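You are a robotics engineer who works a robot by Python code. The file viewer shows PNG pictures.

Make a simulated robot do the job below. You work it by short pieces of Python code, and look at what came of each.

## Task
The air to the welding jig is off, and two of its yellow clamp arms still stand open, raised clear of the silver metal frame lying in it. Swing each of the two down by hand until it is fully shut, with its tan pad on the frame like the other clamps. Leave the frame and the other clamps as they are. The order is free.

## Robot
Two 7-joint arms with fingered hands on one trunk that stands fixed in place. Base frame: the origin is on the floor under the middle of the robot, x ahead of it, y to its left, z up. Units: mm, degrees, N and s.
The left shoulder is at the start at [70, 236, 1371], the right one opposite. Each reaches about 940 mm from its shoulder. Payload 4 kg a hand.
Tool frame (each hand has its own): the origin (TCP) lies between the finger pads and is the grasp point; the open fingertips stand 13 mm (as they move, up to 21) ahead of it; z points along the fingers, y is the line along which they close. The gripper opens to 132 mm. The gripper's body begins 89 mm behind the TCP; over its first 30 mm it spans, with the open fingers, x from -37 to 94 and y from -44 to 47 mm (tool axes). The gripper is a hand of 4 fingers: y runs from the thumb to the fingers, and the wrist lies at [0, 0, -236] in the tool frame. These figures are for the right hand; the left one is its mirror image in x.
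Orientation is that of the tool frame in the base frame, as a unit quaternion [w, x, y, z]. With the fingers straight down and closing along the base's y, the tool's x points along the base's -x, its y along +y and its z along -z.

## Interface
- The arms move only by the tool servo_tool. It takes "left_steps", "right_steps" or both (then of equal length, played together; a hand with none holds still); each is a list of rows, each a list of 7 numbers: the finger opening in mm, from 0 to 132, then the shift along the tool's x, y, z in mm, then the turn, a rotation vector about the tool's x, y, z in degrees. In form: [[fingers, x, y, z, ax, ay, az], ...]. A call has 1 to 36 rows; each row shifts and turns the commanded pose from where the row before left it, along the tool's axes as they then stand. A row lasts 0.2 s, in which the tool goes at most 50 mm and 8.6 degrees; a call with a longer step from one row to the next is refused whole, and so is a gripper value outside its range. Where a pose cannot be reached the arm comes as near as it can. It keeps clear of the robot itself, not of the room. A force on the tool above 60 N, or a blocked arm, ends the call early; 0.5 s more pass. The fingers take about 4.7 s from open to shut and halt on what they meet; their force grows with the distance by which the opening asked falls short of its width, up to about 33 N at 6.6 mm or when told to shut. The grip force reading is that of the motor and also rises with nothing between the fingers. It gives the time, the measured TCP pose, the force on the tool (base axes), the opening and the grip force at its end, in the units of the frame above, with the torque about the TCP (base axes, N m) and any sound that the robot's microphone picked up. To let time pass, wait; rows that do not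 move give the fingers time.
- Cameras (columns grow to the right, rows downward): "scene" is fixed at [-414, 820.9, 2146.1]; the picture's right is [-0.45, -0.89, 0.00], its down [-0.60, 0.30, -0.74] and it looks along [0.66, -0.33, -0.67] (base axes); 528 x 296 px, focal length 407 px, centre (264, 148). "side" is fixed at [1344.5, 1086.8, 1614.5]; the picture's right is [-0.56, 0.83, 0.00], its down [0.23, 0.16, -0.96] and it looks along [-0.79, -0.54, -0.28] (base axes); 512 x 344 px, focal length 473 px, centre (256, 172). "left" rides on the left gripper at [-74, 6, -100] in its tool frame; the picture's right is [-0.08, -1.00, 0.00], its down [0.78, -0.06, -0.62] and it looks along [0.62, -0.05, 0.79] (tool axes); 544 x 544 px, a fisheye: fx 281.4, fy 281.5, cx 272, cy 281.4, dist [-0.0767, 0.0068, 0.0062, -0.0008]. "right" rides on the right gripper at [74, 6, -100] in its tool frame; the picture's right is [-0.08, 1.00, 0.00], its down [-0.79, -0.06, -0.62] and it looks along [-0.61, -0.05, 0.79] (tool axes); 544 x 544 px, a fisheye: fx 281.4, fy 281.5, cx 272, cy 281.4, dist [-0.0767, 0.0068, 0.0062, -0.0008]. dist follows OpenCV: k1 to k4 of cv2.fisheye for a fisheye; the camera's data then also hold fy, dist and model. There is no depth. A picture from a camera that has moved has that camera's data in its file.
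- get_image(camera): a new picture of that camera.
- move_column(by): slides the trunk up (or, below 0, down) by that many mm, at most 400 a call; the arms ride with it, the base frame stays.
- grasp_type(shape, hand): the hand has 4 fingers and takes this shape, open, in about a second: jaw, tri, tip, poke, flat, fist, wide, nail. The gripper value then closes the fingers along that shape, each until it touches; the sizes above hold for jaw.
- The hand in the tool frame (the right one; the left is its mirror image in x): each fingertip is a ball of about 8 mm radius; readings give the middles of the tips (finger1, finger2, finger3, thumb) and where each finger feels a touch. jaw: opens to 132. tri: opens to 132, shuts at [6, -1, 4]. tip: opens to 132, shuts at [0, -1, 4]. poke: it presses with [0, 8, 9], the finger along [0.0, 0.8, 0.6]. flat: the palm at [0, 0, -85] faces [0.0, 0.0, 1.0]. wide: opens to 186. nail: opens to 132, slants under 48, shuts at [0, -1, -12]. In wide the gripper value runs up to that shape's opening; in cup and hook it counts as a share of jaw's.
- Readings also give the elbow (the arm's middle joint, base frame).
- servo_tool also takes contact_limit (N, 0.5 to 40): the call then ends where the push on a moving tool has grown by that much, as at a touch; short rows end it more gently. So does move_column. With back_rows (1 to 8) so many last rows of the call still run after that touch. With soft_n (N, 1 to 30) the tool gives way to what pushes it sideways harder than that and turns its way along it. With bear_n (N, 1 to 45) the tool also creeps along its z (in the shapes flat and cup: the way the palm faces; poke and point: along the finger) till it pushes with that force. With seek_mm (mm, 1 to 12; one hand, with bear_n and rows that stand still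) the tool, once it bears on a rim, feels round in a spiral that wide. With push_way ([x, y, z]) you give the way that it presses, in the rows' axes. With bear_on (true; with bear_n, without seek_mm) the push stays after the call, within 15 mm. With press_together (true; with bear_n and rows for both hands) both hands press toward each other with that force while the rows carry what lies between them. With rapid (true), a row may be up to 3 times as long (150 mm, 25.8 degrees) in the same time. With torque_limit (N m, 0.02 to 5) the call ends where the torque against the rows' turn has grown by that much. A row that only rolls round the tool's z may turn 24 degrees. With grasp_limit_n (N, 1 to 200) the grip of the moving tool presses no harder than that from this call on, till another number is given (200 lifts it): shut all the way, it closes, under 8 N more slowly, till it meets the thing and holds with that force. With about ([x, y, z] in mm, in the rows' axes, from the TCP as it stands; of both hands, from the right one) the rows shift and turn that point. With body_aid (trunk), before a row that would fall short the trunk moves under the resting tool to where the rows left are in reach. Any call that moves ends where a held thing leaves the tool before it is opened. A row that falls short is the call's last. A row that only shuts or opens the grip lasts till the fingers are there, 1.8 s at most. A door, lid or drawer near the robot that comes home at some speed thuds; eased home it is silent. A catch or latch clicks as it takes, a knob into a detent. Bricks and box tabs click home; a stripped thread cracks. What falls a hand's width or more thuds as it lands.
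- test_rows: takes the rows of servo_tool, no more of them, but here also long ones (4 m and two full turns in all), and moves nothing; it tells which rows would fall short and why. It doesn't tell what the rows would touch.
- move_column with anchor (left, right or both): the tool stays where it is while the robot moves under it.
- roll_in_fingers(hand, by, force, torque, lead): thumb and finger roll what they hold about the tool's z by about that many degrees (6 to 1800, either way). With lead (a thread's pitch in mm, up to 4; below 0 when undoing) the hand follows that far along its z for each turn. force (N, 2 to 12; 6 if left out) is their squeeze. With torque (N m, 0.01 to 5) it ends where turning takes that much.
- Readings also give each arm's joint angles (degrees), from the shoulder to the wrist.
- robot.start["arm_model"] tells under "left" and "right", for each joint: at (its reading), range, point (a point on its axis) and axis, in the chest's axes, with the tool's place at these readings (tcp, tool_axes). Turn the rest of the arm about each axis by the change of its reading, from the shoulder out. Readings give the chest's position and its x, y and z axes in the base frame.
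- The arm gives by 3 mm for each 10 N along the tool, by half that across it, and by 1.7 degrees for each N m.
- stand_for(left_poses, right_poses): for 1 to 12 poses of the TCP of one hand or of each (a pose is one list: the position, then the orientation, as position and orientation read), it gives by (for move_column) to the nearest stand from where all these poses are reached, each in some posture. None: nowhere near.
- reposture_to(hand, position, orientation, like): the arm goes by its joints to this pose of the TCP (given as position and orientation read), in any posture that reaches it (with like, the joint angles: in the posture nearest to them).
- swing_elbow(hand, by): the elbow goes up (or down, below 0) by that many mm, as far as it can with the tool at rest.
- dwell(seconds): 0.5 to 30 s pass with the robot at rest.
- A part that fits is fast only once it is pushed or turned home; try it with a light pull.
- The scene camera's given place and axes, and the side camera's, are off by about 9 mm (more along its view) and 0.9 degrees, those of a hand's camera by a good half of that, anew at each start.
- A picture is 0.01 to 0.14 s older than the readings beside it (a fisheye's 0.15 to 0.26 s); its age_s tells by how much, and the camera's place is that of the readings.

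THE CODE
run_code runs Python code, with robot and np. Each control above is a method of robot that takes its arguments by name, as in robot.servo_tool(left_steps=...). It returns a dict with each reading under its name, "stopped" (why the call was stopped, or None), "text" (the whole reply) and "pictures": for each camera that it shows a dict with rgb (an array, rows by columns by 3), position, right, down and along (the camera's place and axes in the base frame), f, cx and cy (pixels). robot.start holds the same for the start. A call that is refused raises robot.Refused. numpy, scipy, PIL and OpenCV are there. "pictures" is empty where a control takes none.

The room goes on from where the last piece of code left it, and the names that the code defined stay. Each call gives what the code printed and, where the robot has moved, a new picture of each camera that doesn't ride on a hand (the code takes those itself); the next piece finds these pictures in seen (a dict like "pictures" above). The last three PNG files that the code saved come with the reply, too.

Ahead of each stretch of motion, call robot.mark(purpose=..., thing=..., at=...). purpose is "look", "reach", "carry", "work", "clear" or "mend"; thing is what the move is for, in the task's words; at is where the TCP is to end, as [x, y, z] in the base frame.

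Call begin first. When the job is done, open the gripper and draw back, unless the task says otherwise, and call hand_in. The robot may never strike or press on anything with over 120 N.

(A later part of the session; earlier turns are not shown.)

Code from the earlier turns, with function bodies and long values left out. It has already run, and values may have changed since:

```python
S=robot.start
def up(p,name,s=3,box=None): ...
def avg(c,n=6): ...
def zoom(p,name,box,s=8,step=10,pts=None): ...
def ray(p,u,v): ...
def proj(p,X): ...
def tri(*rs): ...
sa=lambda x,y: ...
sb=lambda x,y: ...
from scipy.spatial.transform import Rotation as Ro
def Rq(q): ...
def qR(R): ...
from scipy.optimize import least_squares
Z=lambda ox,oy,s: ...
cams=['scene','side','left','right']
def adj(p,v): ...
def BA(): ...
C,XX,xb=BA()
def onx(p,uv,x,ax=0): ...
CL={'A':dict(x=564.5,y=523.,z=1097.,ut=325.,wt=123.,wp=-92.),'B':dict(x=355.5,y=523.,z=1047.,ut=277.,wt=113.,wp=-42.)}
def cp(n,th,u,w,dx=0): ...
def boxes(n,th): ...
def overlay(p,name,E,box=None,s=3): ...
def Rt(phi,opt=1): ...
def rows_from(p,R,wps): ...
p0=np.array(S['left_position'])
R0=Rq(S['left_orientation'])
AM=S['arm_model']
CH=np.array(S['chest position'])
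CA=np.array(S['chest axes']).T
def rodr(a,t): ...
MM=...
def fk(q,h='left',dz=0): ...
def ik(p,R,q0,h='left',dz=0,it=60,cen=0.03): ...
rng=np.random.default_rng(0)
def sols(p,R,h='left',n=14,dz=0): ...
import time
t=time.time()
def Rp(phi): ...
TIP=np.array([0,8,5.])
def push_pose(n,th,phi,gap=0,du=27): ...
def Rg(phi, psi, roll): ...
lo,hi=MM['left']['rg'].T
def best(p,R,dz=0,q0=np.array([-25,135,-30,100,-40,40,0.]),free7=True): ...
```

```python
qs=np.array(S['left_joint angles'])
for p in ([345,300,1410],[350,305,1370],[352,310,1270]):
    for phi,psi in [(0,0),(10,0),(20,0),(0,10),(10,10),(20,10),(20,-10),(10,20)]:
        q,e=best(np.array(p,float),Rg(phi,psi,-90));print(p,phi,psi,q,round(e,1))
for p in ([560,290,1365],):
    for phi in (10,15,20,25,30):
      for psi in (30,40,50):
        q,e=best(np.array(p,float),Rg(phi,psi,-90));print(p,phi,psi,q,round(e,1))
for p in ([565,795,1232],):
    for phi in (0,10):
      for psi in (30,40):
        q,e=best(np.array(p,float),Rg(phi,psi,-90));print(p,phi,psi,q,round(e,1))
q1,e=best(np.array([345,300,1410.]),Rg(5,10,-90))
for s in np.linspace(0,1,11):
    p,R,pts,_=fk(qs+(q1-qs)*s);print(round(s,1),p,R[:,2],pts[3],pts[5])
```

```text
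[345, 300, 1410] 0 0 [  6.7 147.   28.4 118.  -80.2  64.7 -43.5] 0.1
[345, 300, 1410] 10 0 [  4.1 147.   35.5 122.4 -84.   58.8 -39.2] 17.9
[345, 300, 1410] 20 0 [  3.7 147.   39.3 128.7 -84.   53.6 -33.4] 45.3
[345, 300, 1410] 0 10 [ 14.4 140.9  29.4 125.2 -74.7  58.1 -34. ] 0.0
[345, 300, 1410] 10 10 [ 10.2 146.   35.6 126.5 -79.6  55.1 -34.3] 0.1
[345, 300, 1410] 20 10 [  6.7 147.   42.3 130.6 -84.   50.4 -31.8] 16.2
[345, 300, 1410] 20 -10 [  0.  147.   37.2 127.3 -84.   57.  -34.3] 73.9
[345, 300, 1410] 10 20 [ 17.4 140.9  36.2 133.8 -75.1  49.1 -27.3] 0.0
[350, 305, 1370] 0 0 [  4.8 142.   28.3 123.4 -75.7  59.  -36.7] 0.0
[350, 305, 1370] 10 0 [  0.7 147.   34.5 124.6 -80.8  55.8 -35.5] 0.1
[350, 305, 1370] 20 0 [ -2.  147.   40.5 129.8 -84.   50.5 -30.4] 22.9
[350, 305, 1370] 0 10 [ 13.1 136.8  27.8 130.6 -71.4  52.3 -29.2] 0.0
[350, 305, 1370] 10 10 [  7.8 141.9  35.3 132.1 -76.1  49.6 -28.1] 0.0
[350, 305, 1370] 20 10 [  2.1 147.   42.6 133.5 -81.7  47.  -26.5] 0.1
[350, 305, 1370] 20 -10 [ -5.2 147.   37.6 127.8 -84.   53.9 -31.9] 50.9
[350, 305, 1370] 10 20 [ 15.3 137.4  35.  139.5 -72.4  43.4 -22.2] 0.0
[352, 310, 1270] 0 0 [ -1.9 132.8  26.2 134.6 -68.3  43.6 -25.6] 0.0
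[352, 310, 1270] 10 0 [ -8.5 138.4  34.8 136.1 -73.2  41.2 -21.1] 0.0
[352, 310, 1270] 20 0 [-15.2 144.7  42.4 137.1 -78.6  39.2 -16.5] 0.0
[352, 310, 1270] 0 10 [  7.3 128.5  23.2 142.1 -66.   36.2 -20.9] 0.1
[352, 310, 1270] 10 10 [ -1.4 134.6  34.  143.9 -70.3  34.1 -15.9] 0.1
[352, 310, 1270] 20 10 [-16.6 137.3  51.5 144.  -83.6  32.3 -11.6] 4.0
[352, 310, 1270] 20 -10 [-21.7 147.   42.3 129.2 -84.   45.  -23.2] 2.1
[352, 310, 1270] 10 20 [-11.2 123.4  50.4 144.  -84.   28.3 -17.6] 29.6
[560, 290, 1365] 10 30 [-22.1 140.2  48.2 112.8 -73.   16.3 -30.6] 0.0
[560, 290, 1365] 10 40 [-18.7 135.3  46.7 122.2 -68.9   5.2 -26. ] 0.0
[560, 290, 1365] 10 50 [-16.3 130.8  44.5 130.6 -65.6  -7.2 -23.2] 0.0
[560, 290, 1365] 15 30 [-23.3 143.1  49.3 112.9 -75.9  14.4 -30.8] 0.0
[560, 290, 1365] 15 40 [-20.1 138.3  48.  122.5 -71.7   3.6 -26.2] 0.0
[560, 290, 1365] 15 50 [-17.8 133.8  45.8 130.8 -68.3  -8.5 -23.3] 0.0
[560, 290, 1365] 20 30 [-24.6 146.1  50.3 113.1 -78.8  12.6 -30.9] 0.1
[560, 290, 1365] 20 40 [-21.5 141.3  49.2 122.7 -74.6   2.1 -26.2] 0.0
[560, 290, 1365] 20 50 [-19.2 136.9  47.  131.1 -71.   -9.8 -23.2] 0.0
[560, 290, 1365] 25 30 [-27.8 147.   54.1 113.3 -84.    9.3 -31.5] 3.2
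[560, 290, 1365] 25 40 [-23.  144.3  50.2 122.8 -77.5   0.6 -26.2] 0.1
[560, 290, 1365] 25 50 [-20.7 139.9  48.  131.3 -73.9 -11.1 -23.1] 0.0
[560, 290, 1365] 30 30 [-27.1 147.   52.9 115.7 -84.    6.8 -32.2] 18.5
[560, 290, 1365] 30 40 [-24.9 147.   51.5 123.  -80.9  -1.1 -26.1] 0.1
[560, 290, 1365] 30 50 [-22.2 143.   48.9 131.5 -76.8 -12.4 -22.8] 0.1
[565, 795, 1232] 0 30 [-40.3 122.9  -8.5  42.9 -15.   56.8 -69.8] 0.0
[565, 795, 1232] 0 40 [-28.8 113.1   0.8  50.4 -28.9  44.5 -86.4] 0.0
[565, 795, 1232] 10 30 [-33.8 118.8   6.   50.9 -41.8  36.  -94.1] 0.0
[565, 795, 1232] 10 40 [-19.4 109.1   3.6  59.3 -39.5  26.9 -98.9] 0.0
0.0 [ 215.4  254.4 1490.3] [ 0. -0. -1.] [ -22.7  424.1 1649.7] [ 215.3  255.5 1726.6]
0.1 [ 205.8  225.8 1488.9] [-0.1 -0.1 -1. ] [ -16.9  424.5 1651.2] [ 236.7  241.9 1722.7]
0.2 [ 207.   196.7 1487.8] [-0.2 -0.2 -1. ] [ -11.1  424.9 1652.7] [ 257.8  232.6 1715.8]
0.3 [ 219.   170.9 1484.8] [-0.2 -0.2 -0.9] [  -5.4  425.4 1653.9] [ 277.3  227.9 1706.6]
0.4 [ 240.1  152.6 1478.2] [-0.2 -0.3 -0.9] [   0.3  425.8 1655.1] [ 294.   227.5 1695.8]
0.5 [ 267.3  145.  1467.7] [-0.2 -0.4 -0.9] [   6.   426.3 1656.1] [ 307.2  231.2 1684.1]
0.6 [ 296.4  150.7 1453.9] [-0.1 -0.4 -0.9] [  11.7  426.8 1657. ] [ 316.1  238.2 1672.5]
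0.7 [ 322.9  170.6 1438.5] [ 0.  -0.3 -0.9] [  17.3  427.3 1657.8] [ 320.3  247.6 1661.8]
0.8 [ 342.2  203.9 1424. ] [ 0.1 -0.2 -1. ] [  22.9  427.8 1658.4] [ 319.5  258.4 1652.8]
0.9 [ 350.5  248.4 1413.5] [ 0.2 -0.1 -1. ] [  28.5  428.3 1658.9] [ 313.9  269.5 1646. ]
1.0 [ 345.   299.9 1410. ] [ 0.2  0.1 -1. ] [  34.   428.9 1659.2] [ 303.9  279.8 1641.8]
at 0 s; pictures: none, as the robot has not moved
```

```python
pe=np.array([352,320,1272.]);Re=Rg(15,0,-90)
qe,e=best(pe,Re);print(qe,e)
def jpath(qa,qb,pts,wp=.5):
    N=len(pts);x0=np.linspace(qa,qb,N+2)[1:-1]
    W=np.array([1,1,1,1,.5,.7,.3])
    def f(x):
        Q=np.vstack([qa,x.reshape(-1,7),qb])
        r=[(np.diff(Q,axis=0)*W).ravel(),(np.diff(Q,2,axis=0)*W*3).ravel()]
        for q,p in zip(Q[1:-1],pts): r+=[wp*(fk(q)[0]-p),3*np.exp(-(q-lo)/4),3*np.exp(-(hi-q)/4)]
        return np.concatenate(r)
    s=least_squares(f,np.clip(x0,lo+.1,hi-.1).ravel(),bounds=(np.tile(lo,N),np.tile(hi,N)),max_nfev=15)
    return np.vstack([s.x.reshape(-1,7),qb])
N=22
Q=jpath(qs,qe,np.linspace(fk(qs)[0],pe,N+2)[1:-1])
for q in Q: p,R,pts,_=fk(q);print(q,p,np.round(R[:,2]*100))
wps=[(0,*fk(q)[:2]) for q in Q]
rows=rows_from(p0,R0,wps)
print(np.linalg.norm(np.array(rows)[:,4:],axis=1))
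r=robot.test_rows(left_steps=rows);print({k:v for k,v in r.items() if k!='pictures'})
```

```text
[-10.1 141.2  36.1 136.4 -75.7  39.9 -21. ] 0.028144226651538644
[ 22.  144.9   7.  119.4  71.8 113.2  16.1] [ 219.9  257.6 1481.1] [-15.  -7. -99.]
[ 19.8 143.8   3.8 119.1  60.5 111.5  14.5] [ 225.9  260.2 1471.9] [-28. -14. -95.]
[ 17.9 142.9   0.8 118.9  49.2 110.1  12.8] [ 232.5  262.8 1462.5] [-39. -22. -89.]
[ 16.3 142.1  -1.9 118.9  38.  108.9  11.1] [ 238.9  265.6 1452.8] [-47. -29. -83.]
[ 15.  141.6  -4.2 118.9  26.8 107.7   9.5] [ 245.1  268.5 1443.2] [-53. -37. -77.]
[ 13.9 141.2  -6.1 118.9  15.9 106.5   7.8] [ 251.1  271.2 1433.7] [-55. -44. -71.]
[ 13.1 141.   -7.5 119.    5.2 105.1   6.1] [ 257.1  273.9 1424.2] [-56. -50. -66.]
[ 12.4 141.   -8.4 119.   -5.  103.4   4.4] [ 263.2  276.4 1414.7] [-54. -56. -63.]
[ 11.9 141.   -8.6 119.1 -14.8 101.4   2.8] [ 269.3  278.9 1405.2] [-51. -59. -62.]
[ 11.5 141.2  -8.1 119.2 -23.9  98.9   1.1] [ 275.5  281.5 1395.5] [-47. -61. -63.]
[ 11.1 141.3  -6.9 119.4 -32.1  95.9  -0.6] [ 281.5  284.3 1385.8] [-43. -61. -66.]
[ 10.5 141.5  -5.  119.6 -39.5  92.5  -2.3] [ 287.4  287.2 1376.1] [-40. -59. -71.]
[  9.9 141.6  -2.4 120.  -45.8  88.7  -4. ] [ 293.2  290.4 1366.5] [-36. -55. -76.]
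[  9.  141.6   0.7 120.6 -51.2  84.4  -5.7] [ 298.9  293.5 1357. ] [-33. -49. -81.]
[  7.9 141.6   4.2 121.4 -55.8  80.   -7.4] [ 304.7  296.7 1347.5] [-30. -42. -86.]
[  6.5 141.6   8.  122.5 -59.5  75.3  -9.1] [ 310.5  299.8 1338.1] [-28. -33. -90.]
[  4.9 141.6  11.9 123.8 -62.7  70.4 -10.8] [ 316.3  302.7 1328.7] [-25. -25. -94.]
[  2.9 141.5  16.  125.4 -65.4  65.5 -12.5] [ 322.3  305.7 1319.2] [-22. -16. -96.]
[  0.8 141.4  20.2 127.2 -67.8  60.5 -14.2] [ 328.2  308.6 1309.7] [-18.  -7. -98.]
[ -1.6 141.4  24.3 129.2 -69.9  55.4 -15.9] [ 334.2  311.5 1300.1] [-14.   2. -99.]
[ -4.2 141.3  28.3 131.4 -71.9  50.2 -17.6] [ 340.1  314.4 1290.5] [-10.  11. -99.]
[ -7.1 141.3  32.3 133.8 -73.8  45.1 -19.3] [ 345.9  317.3 1280.9] [ -5.  19. -98.]
[-10.1 141.2  36.1 136.4 -75.7  39.9 -21. ] [ 352.  320. 1272.] [  0.  26. -97.]
[14.3 14.1 13.6 13.1 12.4 11.7 10.8  9.9  8.8  7.6  6.6  5.7  5.1  5.   5.2  5.6  6.   6.4  6.7  6.9  7.1  7.3  7.4]
{'stopped': None, 'text': 'every row is in reach\nleft fingertips at the last pose, as now bent (base frame): [[277.0, 342.0, 1274.0], [277.0, 320.0, 1268.0], [277.0, 297.0, 1262.0], [427.0, 319.0, 1269.0]]', 'every row is in reach': '', 'left fingertips at the last pose, as now bent (base frame)': [[277.0, 342.0, 1274.0], [277.0, 320.0, 1268.0], [277.0, 297.0, 1262.0], [427.0, 319.0, 1269.0]]}
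at 0 s; pictures: scene, side
```

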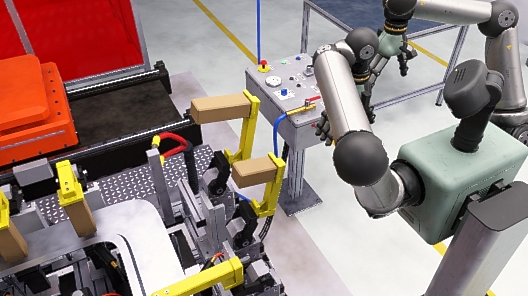

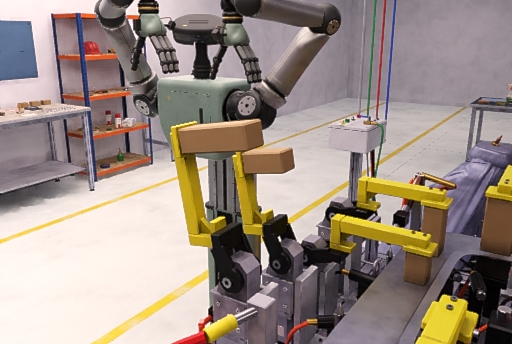

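```python
def jpath(qa,qb,pts,wp=.15,wo=1.5):
    N=len(pts);x0=np.linspace(qa,qb,N+2)[1:-1]
    W=np.array([1,1,1,1,.5,.7,.3])
    cache={}
    def F(q):
        k=q.tobytes()
        if k not in cache: cache[k]=fk(q)[:2]
        return cache[k]
    def f(x):
        Q=np.vstack([qa,x.reshape(-1,7),qb]);K=[F(q) for q in Q]
        pp=np.array([k[0] for k in K]);RR=np.array([k[1] for k in K])
        r=[(np.diff(Q,axis=0)*W).ravel(),(np.diff(Q,2,axis=0)*W*3).ravel(),wo*40*np.diff(RR,axis=0).ravel(),wp*(pp[1:-1]-pts).ravel(),np.diff(pp,2,axis=0).ravel(),3*np.exp(-(Q-lo)/4).ravel(),3*np.exp(-(hi-Q)/4).ravel()]
        return np.concatenate(r)
    s=least_squares(f,np.clip(x0,lo+.1,hi-.1).ravel(),bounds=(np.tile(lo,N),np.tile(hi,N)),max_nfev=25)
    return np.vstack([s.x.reshape(-1,7),qb])
def hand_spheres(g):
    s=g/132;out=[]
    for x in (-23,0,23):
        for (y0,z0),(y1,z1),r in [((8,5),(74,5),8),((22,-11),(71,-16),11),((36,-39),(58,-47),12),((30,-85),(30,-85),14)]:
            out.append([x,y0+(y1-y0)*s,z0+(z1-z0)*s,r])
            if x==0: out.append([x,-(y0+(y1-y0)*s)-2,z0+(z1-z0)*s-1,r])
    out+=[[0,0,-120,48],[-74,6,-105,25],[0,0,-175,40],[0,0,-236,55]]
    return np.array(out,float)
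def clear(p,R,g,n,th):
    c=CL[n];H=hand_spheres(g);X=p+H[:,:3]@R.T-[c['x'],c['y'],c['z']];t=np.radians(th)
    L=np.c_[X[:,1]*np.cos(t)+X[:,2]*np.sin(t),-X[:,1]*np.sin(t)+X[:,2]*np.cos(t),X[:,0]];m=1e9
    for (u0,u1,w0,w1,h) in [(62,c['ut'],c['wt']-28,c['wt'],18),(c['ut']-48,c['ut']+13,c['wp'],c['wt']-28,36),(-35,105,-35,50,52)]:
        d=np.linalg.norm(L-np.clip(L,[u0,w0,-h],[u1,w1,h]),axis=1)-H[:,3];m=min(m,d.min())
    return round(float(m),1)
def push(n,th,phi,psi,gap=0,du=30,dx=3):
    # middle fingertip over the bar, du from its end; the nearest fingertip 'gap' off the bar's back
    R=Rg(phi,psi,-90);t=np.radians(th);w=np.array([0,-np.sin(t),np.cos(t)])
    return cp(n,th,CL[n]['ut']-du,CL[n]['wt']+8+gap+23*abs(R[:,0]@w),dx)-R@TIP,R
pe,Re=push('B',100,18,0,gap=22);print(pe)
qe,e=best(pe,Re);print(qe,e)
N=24
Q=jpath(qs,qe,np.linspace(fk(qs)[0],pe,N+2)[1:-1])
off=p0-fk(qs)[0]
wps=[(0,fk(q)[0]+off*(1-(i+1)/len(Q)),fk(q)[1]) for i,q in enumerate(Q)]
for i,(q,(g,p,R)) in enumerate(zip(Q,wps)): print(q,p,np.round(R[:,2]*100),clear(p,R,max(0,132-i*5),'B',100),clear(p,R,max(0,132-i*5),'A',100))
rows=rows_from(p0,R0,wps)
print(np.linalg.norm(np.array(rows)[:,4:],axis=1))
arc=[(0,*push('B',t,18*t/100,10*(1-t/100))) for t in range(100,-1,-10)]
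print(robot.test_rows(left_steps=rows_from(p0,R0,wps+arc))['text'])
print([clear(p,R,0,'B',t) for (g,p,R),t in zip(arc,range(100,-1,-10))])
```

```text
[ 366.5  315.3 1266.2]
[-15.8 143.6  39.8 134.4 -77.7  37.6 -19.5] 0.04198858620202197
[ 23.5 145.7   7.1 119.1  74.  112.6  10.6] [ 220.4  256.2 1485.8] [-10.  -7. -99.] 177.5 271.6
[ 22.9 145.4   4.  118.7  64.5 110.4   3.1] [ 224.4  255.8 1482.1] [-20. -13. -97.] 171.6 251.6
[ 22.4 145.3   1.2 118.6  54.6 108.3  -4.7] [ 229.6  255.  1477.5] [-27. -21. -94.] 166.0 232.2
[ 22.  145.4  -1.3 118.9  44.2 106.2 -12.8] [ 235.9  253.8 1471.6] [-33. -28. -90.] 160.4 214.1
[ 21.8 145.6  -3.3 119.4  33.3 104.  -21.1] [ 243.   252.7 1464.4] [-36. -34. -87.] 154.6 197.6
[ 21.6 145.9  -4.8 120.1  22.2 101.7 -29.4] [ 250.7  251.9 1455.6] [-38. -40. -83.] 148.2 183.4
[ 21.4 146.2  -5.6 120.9  11.   99.2 -37.3] [ 258.6  251.9 1445.3] [-37. -45. -81.] 140.8 171.9
[ 21.2 146.4  -5.6 121.8   0.1  96.5 -44.5] [ 266.5  253.1 1433.8] [-35. -48. -80.] 131.3 163.1
[ 20.9 146.3  -5.  122.7 -10.1  93.6 -50.6] [ 274.   255.5 1421.5] [-32. -50. -80.] 121.4 156.9
[ 20.4 146.1  -3.7 123.5 -19.6  90.4 -55.5] [ 281.   259.2 1408.9] [-29. -49. -82.] 111.5 152.9
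[ 19.8 145.7  -2.  124.3 -27.9  87.  -58.9] [ 287.4  263.8 1396.6] [-25. -47. -84.] 101.7 150.4
[ 18.9 145.2   0.2 125.  -35.2  83.4 -61. ] [ 293.5  269.  1384.8] [-22. -44. -87.] 92.3 149.0
[ 17.7 144.5   2.7 125.6 -41.5  79.8 -61.7] [ 299.3  274.4 1373.8] [-20. -40. -90.] 83.5 148.0
[ 16.3 143.8   5.4 126.3 -46.8  76.1 -61.3] [ 305.   279.7 1363.4] [-17. -34. -92.] 75.4 147.2
[ 14.6 143.2   8.3 127.  -51.3  72.4 -59.9] [ 310.6  284.6 1353.6] [-15. -29. -95.] 68.0 146.5
[ 12.6 142.6  11.3 127.7 -55.1  68.7 -57.7] [ 316.3  289.1 1344.3] [-13. -23. -96.] 59.6 145.8
[ 10.4 142.   14.5 128.5 -58.4  65.1 -54.8] [ 322.   293.1 1335.4] [-11. -17. -98.] 50.9 145.1
[  7.9 141.7  17.7 129.2 -61.3  61.5 -51.5] [ 327.8  296.7 1326.7] [-10. -11. -99.] 42.6 144.3
[  5.2 141.5  20.9 130.  -63.9  58.  -47.7] [ 333.6  300.  1318. ] [  -8.   -5. -100.] 35.1 143.7
[  2.2 141.4  24.1 130.8 -66.3  54.5 -43.5] [ 339.4  302.9 1309.4] [  -7.    1. -100.] 28.7 143.1
[ -1.  141.5  27.3 131.6 -68.6  51.  -39.1] [ 345.1  305.6 1300.8] [  -5.    8. -100.] 24.2 142.7
[ -4.5 141.8  30.5 132.4 -70.8  47.6 -34.5] [ 350.7  308.2 1292.2] [ -4.  14. -99.] 22.3 142.0
[ -8.1 142.3  33.7 133.1 -73.1  44.3 -29.7] [ 356.1  310.6 1283.5] [ -3.  19. -98.] 20.0 140.9
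[-11.9 142.9  36.7 133.8 -75.3  40.9 -24.6] [ 361.4  313.  1274.8] [ -1.  25. -97.] 19.9 140.6
[-15.8 143.6  39.8 134.4 -77.7  37.6 -19.5] [ 366.5  315.3 1266.2] [  0.  31. -95.] 21.3 139.5
[7.9 7.6 7.2 6.8 6.2 5.6 5.  4.5 4.2 4.2 4.4 4.6 4.8 4.9 4.9 4.9 4.9 4.9 4.9 4.8 4.8 4.8 4.8 4.7 4.7]
left hand would fall short: row 9, 10, 11, 12, 13, 14, 15, 16, 17, 18, 19, 20, 21, 22, 23, 24, 25, 26, 27, 28, 29, 30, 31, 32, 33, 34, 35, 36 (row 9: joint 2, 5 at its end (1 is at the shoulder); short by 15.0 mm and 4.0 degrees; another posture of the arm reaches the last pose; with body_aid the robot looks for a place from which the rows are in reach)
left fingertips at the last pose, as now bent (base frame): [[292.0, 792.0, 1158.0], [292.0, 769.0, 1158.0], [292.0, 746.0, 1158.0], [440.0, 769.0, 1185.0]]
[-0.8, 0.0, -0.0, 0.0, -0.0, 0.0, -0.0, -0.0, 0.0, 0.0, 0.0]
at 0 s; pictures: scene, side
```

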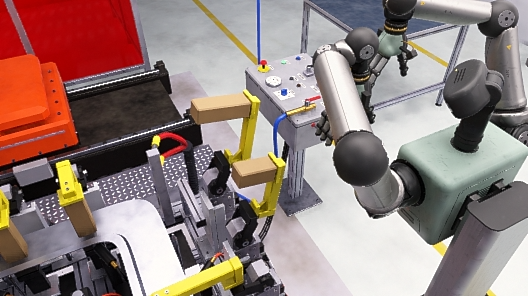

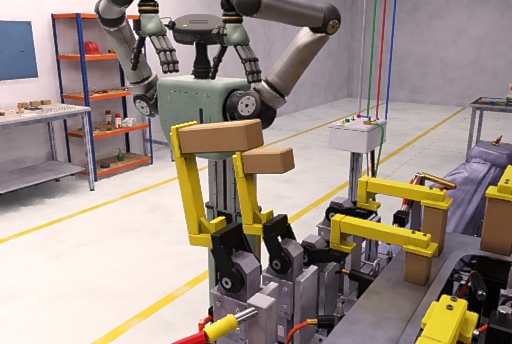

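```python
from scipy.spatial.transform import Slerp
from scipy.interpolate import CubicSpline
def resample(qa,Q,M,maxrot=8.2):
    cs=CubicSpline(np.linspace(0,1,len(Q)+1),np.vstack([qa,Q]));s=np.linspace(0,1,401)
    K=[fk(q)[:2] for q in cs(s)]
    d=np.array([max(np.degrees(Ro.from_matrix(a[1].T@b[1]).magnitude())/maxrot,M/400) for a,b in zip(K,K[1:])])
    c=np.r_[0,np.cumsum(d)];n=int(np.ceil(c[-1]))
    return cs(np.interp(np.linspace(0,c[-1],n+1)[1:],c,s))
cand={}
for wo,wp in [(1.0,.3),(0.7,.3),(0.4,.3),(0.,.3)]:
    Q=jpath(qs,qe,np.linspace(fk(qs)[0],pe,N+2)[1:-1],wp,wo)
    Q=resample(qs,Q,24)
    wps=[(0,fk(q)[0]+off*(1-(i+1)/len(Q)),fk(q)[1]) for i,q in enumerate(Q)]
    cand[wo]=(Q,wps)
    print(wo,len(Q),'lean',max(np.degrees(np.arccos(-w[2][2,2])) for w in wps),[min(clear(p,R,max(0,132-i*5),n,100) for i,(g,p,R) in enumerate(wps)) for n in 'AB'])
    print(robot.test_rows(left_steps=rows_from(p0,R0,(wps+arc[::2])[:36]))['text'][:260])
```

```text
1.0 25 lean 44.349476624777495 [137.0, 20.2]
left hand would fall short: row 11, 12, 13, 14, 15, 16, 17, 18, 19, 20, 21, 22, 23, 24, 25, 26, 27, 28, 29, 30, 31 (row 11: joint 2, 5 at its end (1 is at the shoulder); short by 10.0 mm and 4.0 degrees; another posture of the arm reaches the last pose; with b
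0.7 25 lean 46.85233537370264 [134.0, 20.5]
left hand would fall short: row 12 (row 12: joint 2 at its end (1 is at the shoulder); short by 10.0 mm and 4.0 degrees; another posture of the arm reaches the last pose; with body_aid the robot looks for a place from which the rows are in reach)
left fingerti
0.4 25 lean 49.70405185903548 [129.2, 21.3]
every row is in reach
left fingertips at the last pose, as now bent (base frame): [[292.0, 792.0, 1157.0], [292.0, 769.0, 1157.0], [292.0, 746.0, 1157.0], [440.0, 769.0, 1184.0]]
0.0 28 lean 51.71822577427457 [121.3, 21.2]
every row is in reach
left fingertips at the last pose, as now bent (base frame): [[292.0, 792.0, 1157.0], [292.0, 769.0, 1157.0], [292.0, 746.0, 1157.0], [440.0, 768.0, 1184.0]]
at 0 s; pictures: scene, side
```

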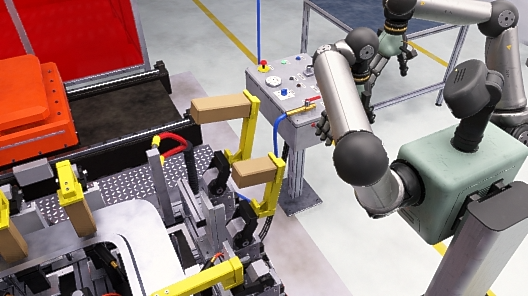

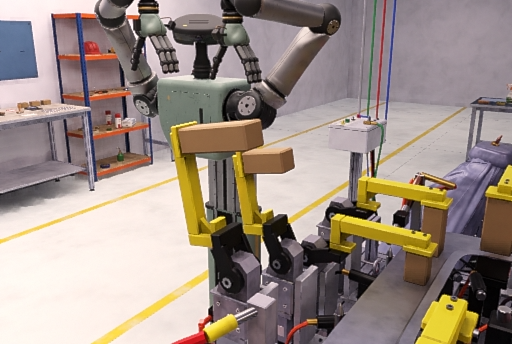

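```python
Q,wps=cand[0.]
rows=rows_from(p0,R0,wps);print(np.linalg.norm(np.array(rows)[:,4:],axis=1).max())
robot.mark(purpose='reach',thing='nearer open yellow clamp arm',at=[float(v) for v in pe])
r=robot.servo_tool(left_steps=rows);print(r['text'])
L1=robot.get_image(camera='left')['pictures']['left']
overlay(L1,'a.png',boxes('A',100)+boxes('B',100),s=2)
sc=robot.get_image(camera='scene')['pictures']['scene'];zoom(sc,'b.png',(200,60,380,240),5)
```

```text
8.187604642070974
clock: 7.1
left_position: [363.5, 313.3, 1266.4]
left_orientation: [-0.11, 0.7, -0.697, -0.112]
left_ft_force: [0.2, -0.1, 0.0]
left_moment: [0.01, 0.0, 0.0]
left_gripper_width: 0.2
left_gripper_force: 2.9
left_shape: jaw
left_fingertips: [[-23.1, 1.7, 4.8], [-0.1, 6.6, 5.6], [23.1, 2.5, 5.3], [0.2, -8.8, 3.2]]
left_joint angles: [-12.1, 146.6, 35.9, 135.6, -72.7, 39.1, -18.0]
left_elbow: [160.8, 409.6, 1658.7]
right_position: [333.4, 47.7, 1515.6]
right_orientation: [-0.003, 0.001, 1.0, 0.0]
right_ft_force: [-0.6, 0.1, -0.2]
right_moment: [0.03, 0.01, 0.0]
right_gripper_width: 131.7
right_gripper_force: 0.0
right_shape: jaw
right_fingertips: [[23.3, 74.2, 5.5], [-0.3, 74.5, 5.5], [-23.4, 74.0, 5.5], [0.0, -75.2, 3.7]]
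right_joint angles: [153.9, 3.8, -116.1, 78.1, 83.5, 115.1, -126.1]
right_elbow: [232.6, -229.1, 1676.8]
left joints allow a turn about the tool's z of: [150.0, -190.0]
trunk travel left (down, up): [-850.0, 90.0]
chest position: [3.4, 1.8, 1369.8]
chest axes: [[1.0, 0.0, -0.0024], [0.0, 1.0, -0.001], [0.0024, 0.001, 1.0]]
at 7 s; pictures: scene, side, a.png, b.png
```

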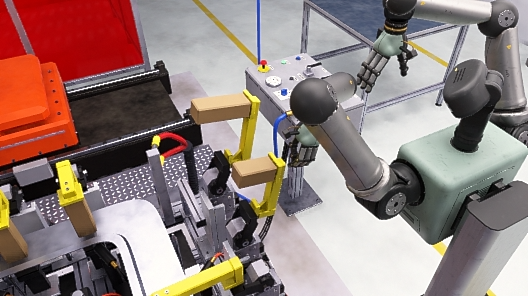

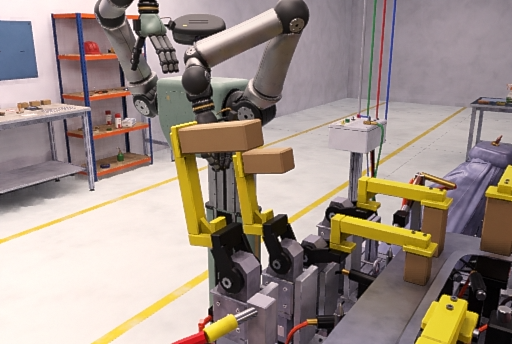

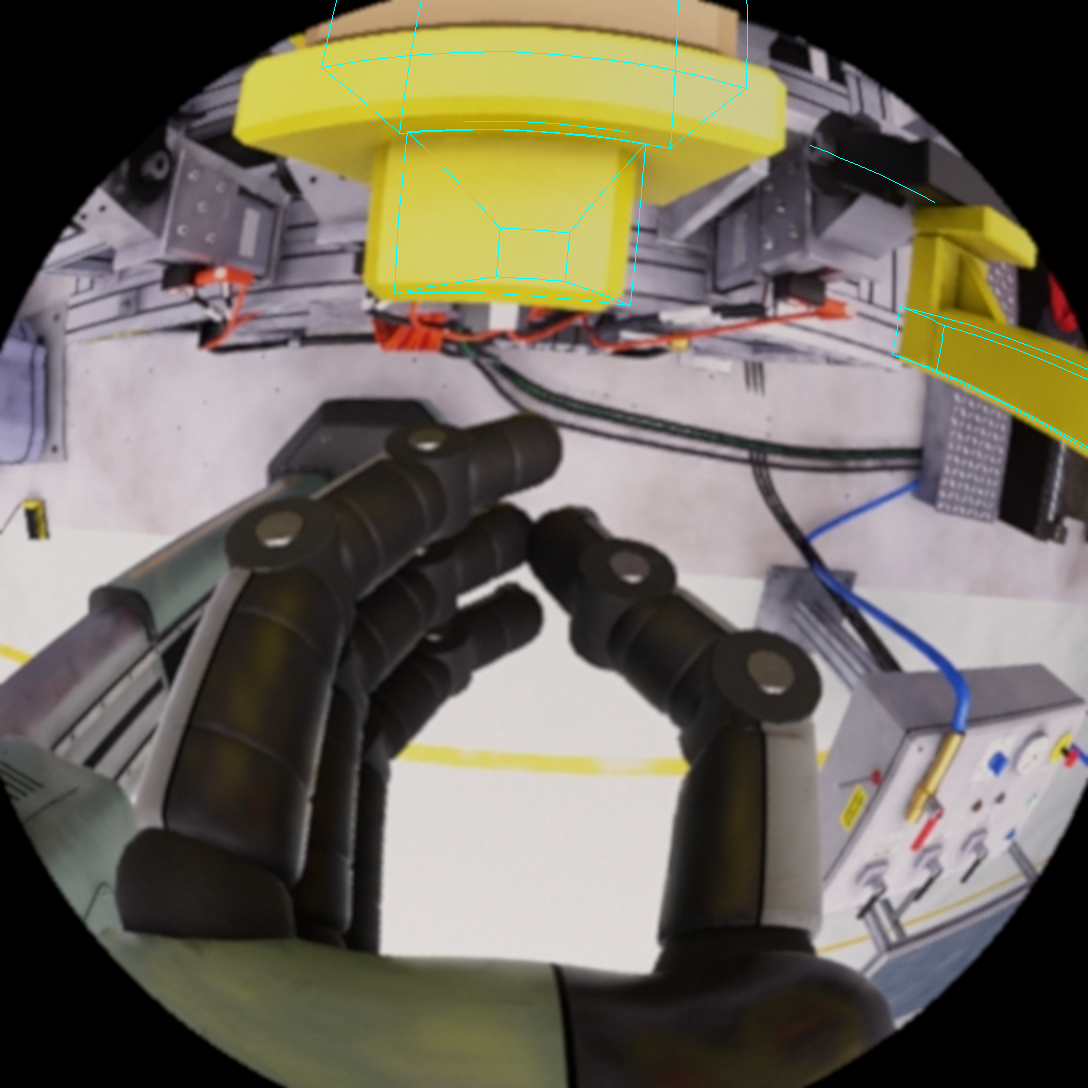

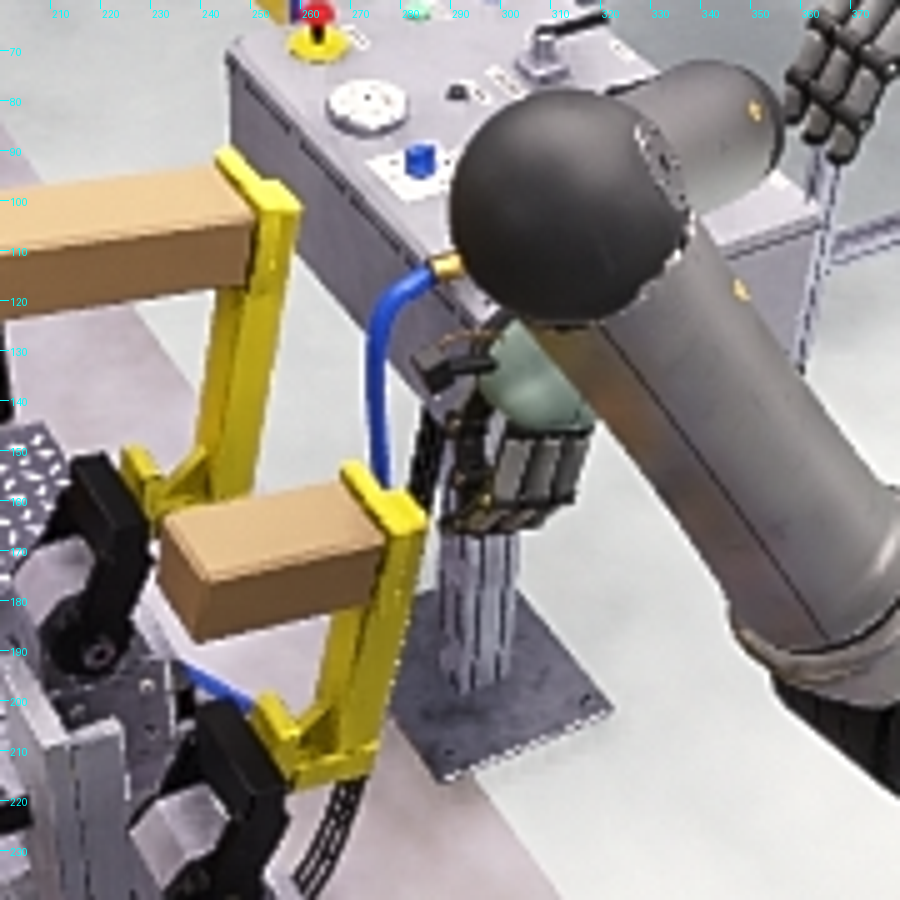

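```python
CL['B']['x']=353.5;CL['A']['x']=564.;TIP=np.array([0,3,5.])
cur=[np.array(r['left_position']),Rq(r['left_orientation'])]
def brief(r):
    print(r['stopped'],'|',r['clock'],r['left_position'],'F',r['left_ft_force'],'M',r['left_moment'],r['left_fingertips'],r['left_joint angles'])
    std=set(S.keys())
    print('    ',{k:v for k,v in r.items() if k not in std and 'allow a turn' not in k})
def go(wps,**kw):
    global r
    r=robot.servo_tool(left_steps=rows_from(cur[0],cur[1],wps),**kw);cur[:]=wps[-1][1:];brief(r);return r
def ang(n,r):
    # clamp angle at which the bar's back touches the nearest fingertip
    c=CL[n];X=np.array(r['left_position'])+np.array(r['left_fingertips'])@Rq(r['left_orientation']).T
    y=X[:,1]-c['y'];z=X[:,2]-c['z']
    return np.degrees(np.arctan2(z,y)-np.arcsin((c['wt']+8)/np.hypot(y,z)))
pB=lambda t,gap=0:(0,*push('B',t,18*max(t,0)/100,10*(1-max(t,0)/100),gap,dx=2))
robot.mark(purpose='work',thing='nearer open yellow clamp arm',at=[float(v) for v in pB(0)[1]])
go([pB(100,g) for g in (19,14.5,10,5,0)]+[pB(t) for t in np.arange(99,91.9,-1)],contact_limit=25);print(ang('B',r))
L1=robot.get_image(camera='left')['pictures']['left']
overlay(L1,'a.png',boxes('A',100)+boxes('B',92),s=2)
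```

```text
None | 10.3 [359.3, 361.5, 1292.4] F [0.5, -19.0, -7.8] M [-0.33, 0.03, -0.02] [[-23.1, 2.4, 5.5], [-0.1, 6.6, 5.6], [23.1, 2.5, 5.3], [-0.4, -8.5, 4.1]] [-2.7, 140.1, 27.3, 133.3, -78.3, 39.1, -32.9]
     {'left_touch': [[-27.8, 1.0, 12.8], None, None, None]}
[ 93.8  98.8 103.8  98.9]
at 10 s; pictures: scene, side, a.png
```

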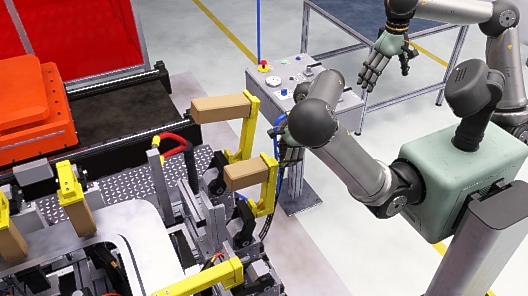

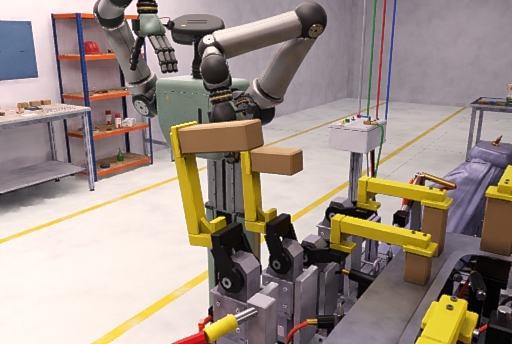

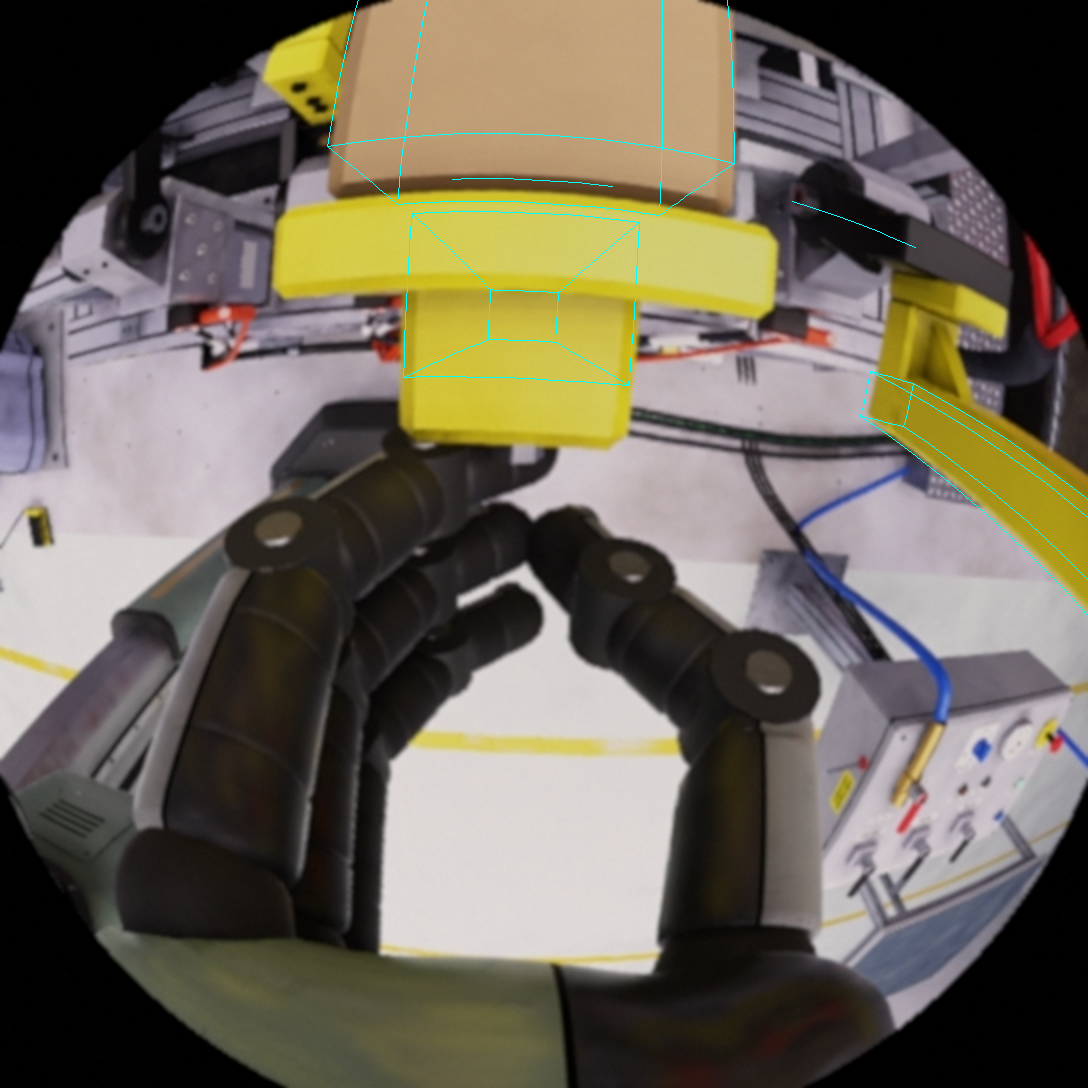

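```python
go([pB(t) for t in [90.5,88.5]+list(np.arange(86,55,-2.5))+[54.5]]);print(ang('B',r),cur[0])
L1=robot.get_image(camera='left')['pictures']['left']
overlay(L1,'a.png',boxes('A',100)+boxes('B',ang('B',r).min()),s=2)
```

```text
None | 14.0 [360.3, 548.5, 1336.0] F [-2.5, -10.7, 5.1] M [0.08, 0.0, 0.03] [[-23.5, 1.1, 2.5], [-0.1, 6.6, 5.6], [23.1, 2.5, 5.3], [-0.4, -8.5, 4.1]] [13.2, 140.4, -9.6, 109.9, -75.2, 37.7, -74.4]
     {'left_touch': [[-27.8, -1.9, 11.5], None, None, None]}
[56.2 59.4 63.6 59.8] [ 358.1  553.9 1332.9]
at 14 s; pictures: scene, side, a.png
```

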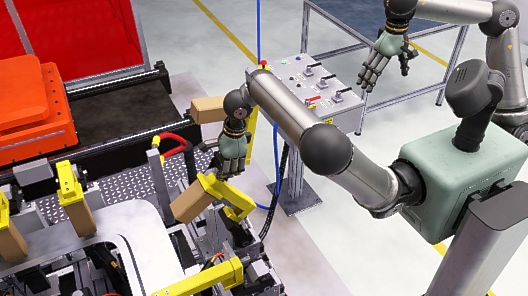

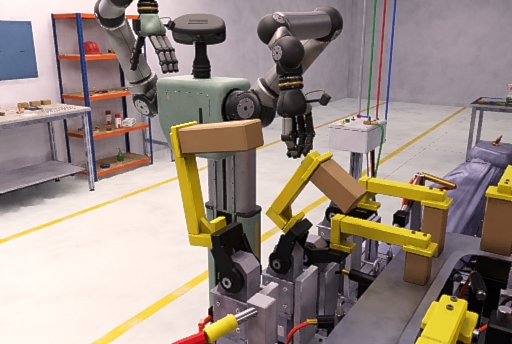

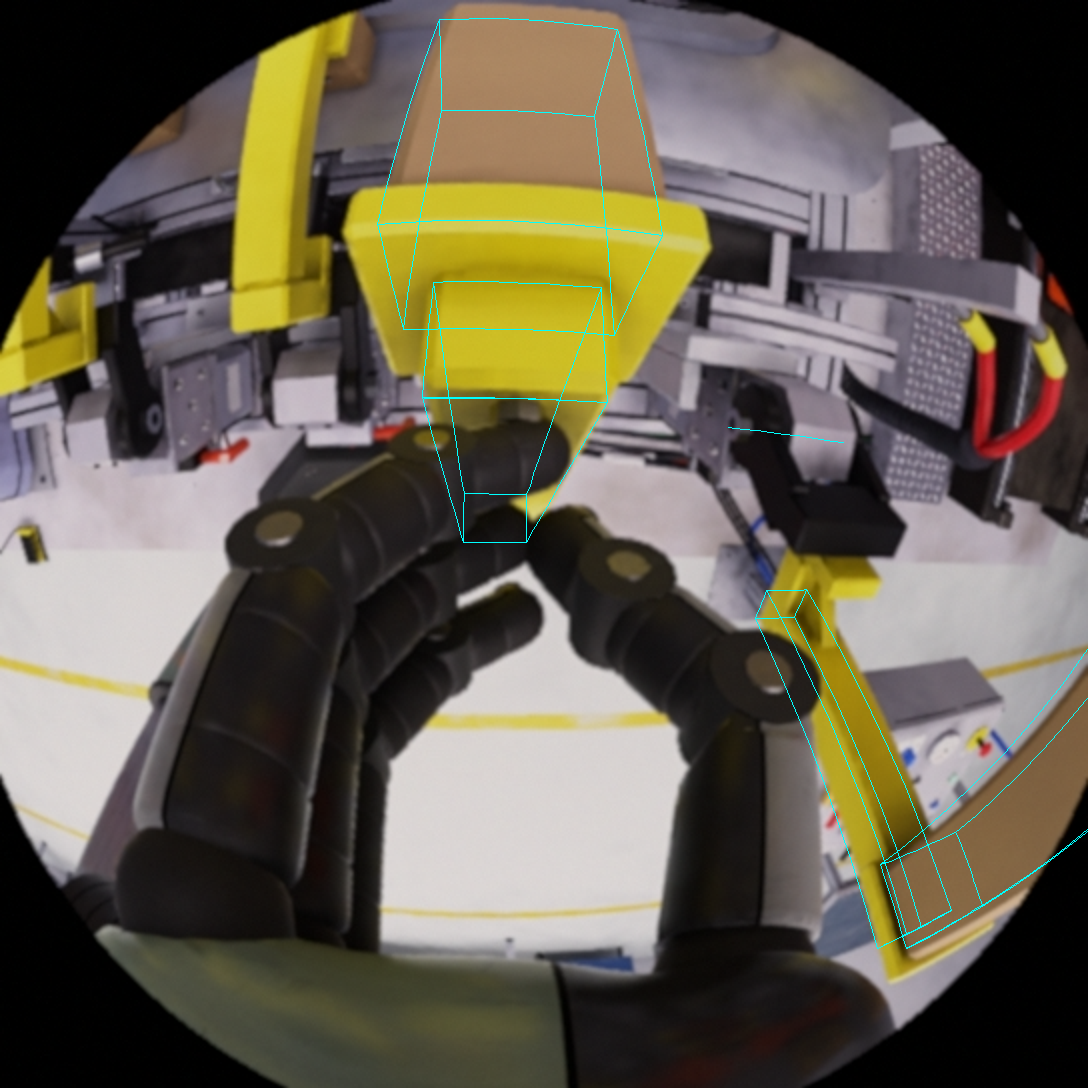

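```python
def tq(n,r):
    c=CL[n];d=(np.array(r['left_position'])-[c['x'],c['y'],c['z']])/1000
    return round(float(np.cross(d,r['left_ft_force'])[0]+r['left_moment'][0]),2)
go([pB(t) for t in np.linspace(52.5,27,11)]);print(ang('B',r),cur[0],tq('B',r))
if r['stopped'] is None and tq('B',r)>1.1:
    go([pB(t) for t in [25,22.5,20,17.5,15,12.5,10,8,6,4.5]]);print(ang('B',r),cur[0],tq('B',r))
L1=robot.get_image(camera='left')['pictures']['left']
overlay(L1,'a.png',boxes('B',ang('B',r).min()),s=2)
```

```text
None | 16.6 [360.9, 683.8, 1282.8] F [-0.2, -4.6, 5.7] M [0.1, -0.05, -0.03] [[-23.0, -3.6, 0.5], [-0.1, 6.6, 5.6], [23.1, 2.5, 5.3], [-0.4, -8.5, 4.1]] [9.1, 131.9, -24.7, 88.5, -68.5, 37.4, -94.2]
     {'left_touch': [[-28.3, -6.9, 9.7], None, None, None]}
[28.6 29.3 31.8 30. ] [ 357.8  683.8 1280. ] 2.1
None | 19.1 [361.3, 760.9, 1195.9] F [-0.5, 0.4, 6.6] M [0.06, 0.01, 0.04] [[-23.4, 0.4, 3.4], [0.5, 5.2, 4.7], [23.1, 2.5, 5.3], [-0.7, -9.6, 2.6]] [0.5, 121.3, -29.6, 72.4, -60.1, 40.2, -102.5]
     {'left_touch': [[-27.5, -2.3, 13.5], [-3.4, 0.4, 10.5], None, None]}
[5.3 5.3 5.7 6.3] [ 357.6  759.6 1193.9] 1.57
at 19 s; pictures: scene, side, a.png
```

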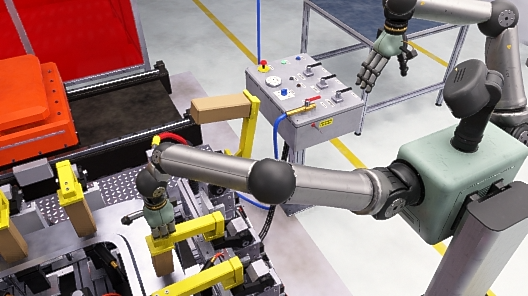

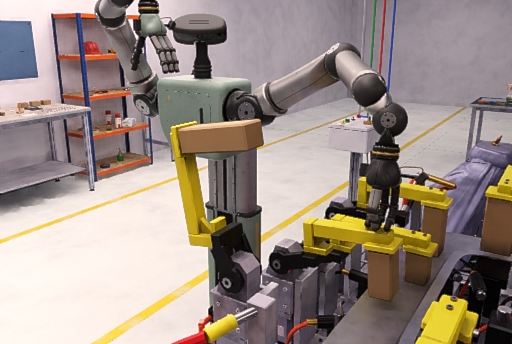

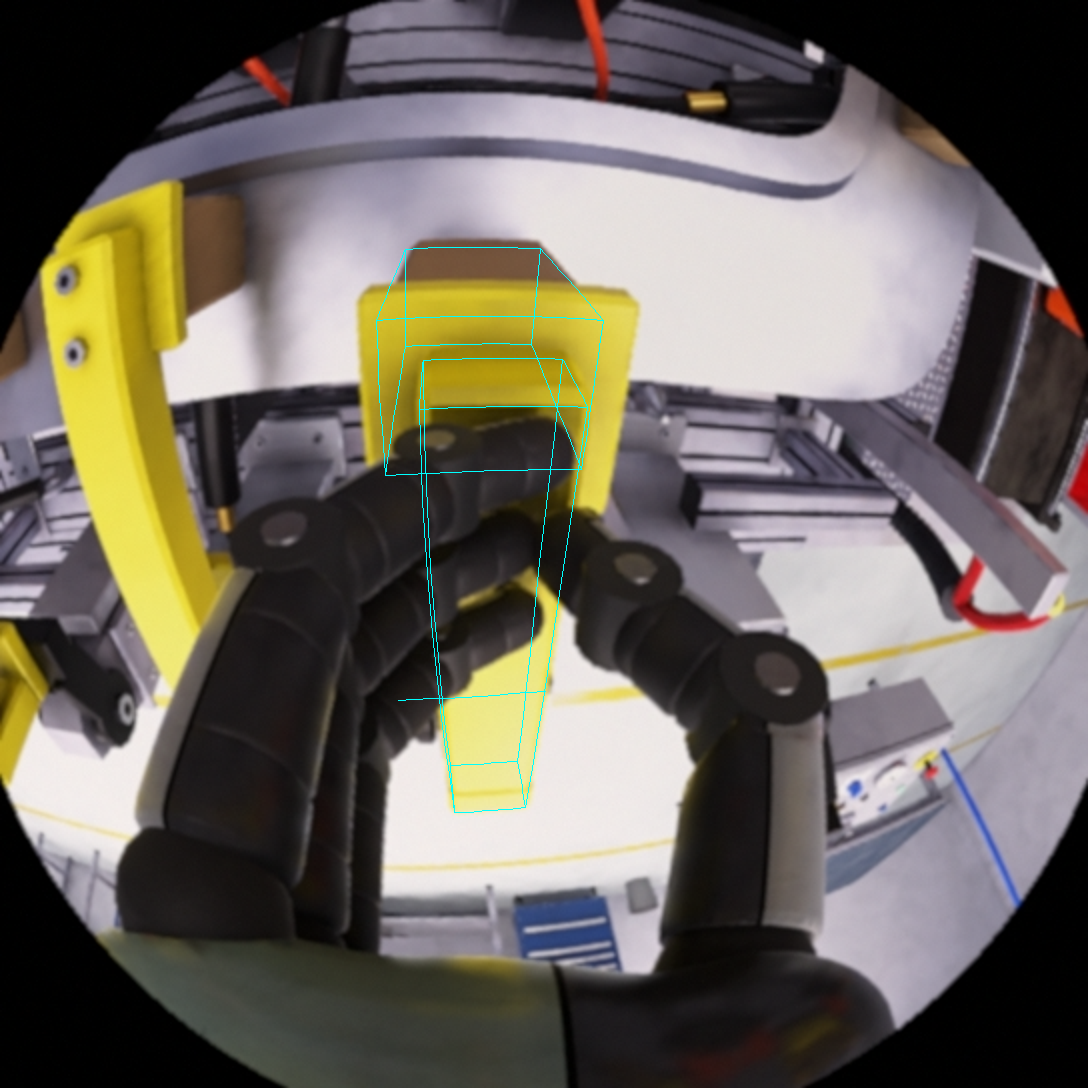

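```python
ts=np.arange(3.7,-4.5,-.8)
go([(0,pB(t)[1]+[-min(4,i+1),0,0],pB(t)[2]) for i,t in enumerate(ts)],contact_limit=20);print(ang('B',r),cur[0],tq('B',r))
L1=robot.get_image(camera='left')['pictures']['left']
overlay(L1,'a.png',boxes('B',0),s=2)
def cam(c): return adj(avg(c,4),xb[6*cams.index(c):][:6])
zoom(cam('side'),'b.png',(260,200,460,344),7)
```

```text
stopped in row 9 (left hand): the force on the tool changed by as much as was asked; the commanded pose now lies on the row's line, as far along as the tool got | 21.4 [361.6, 773.9, 1184.6] F [2.2, -1.2, 9.2] M [0.03, -0.01, -0.02] [[-23.0, -11.9, -2.9], [0.3, 7.0, 4.0], [23.1, -12.5, -3.2], [-0.3, -2.9, -0.3]] [-0.8, 119.4, -30.3, 69.3, -57.8, 41.2, -103.9]
     {'stopped in row 9 (left hand)': "the force on the tool changed by as much as was asked; the commanded pose now lies on the row's line, as far along as the tool got"}
[4.5 2.6 5.4 3.9] [ 353.6  778.5 1156.3] 2.5
at 21 s; pictures: scene, side, a.png, b.png
```

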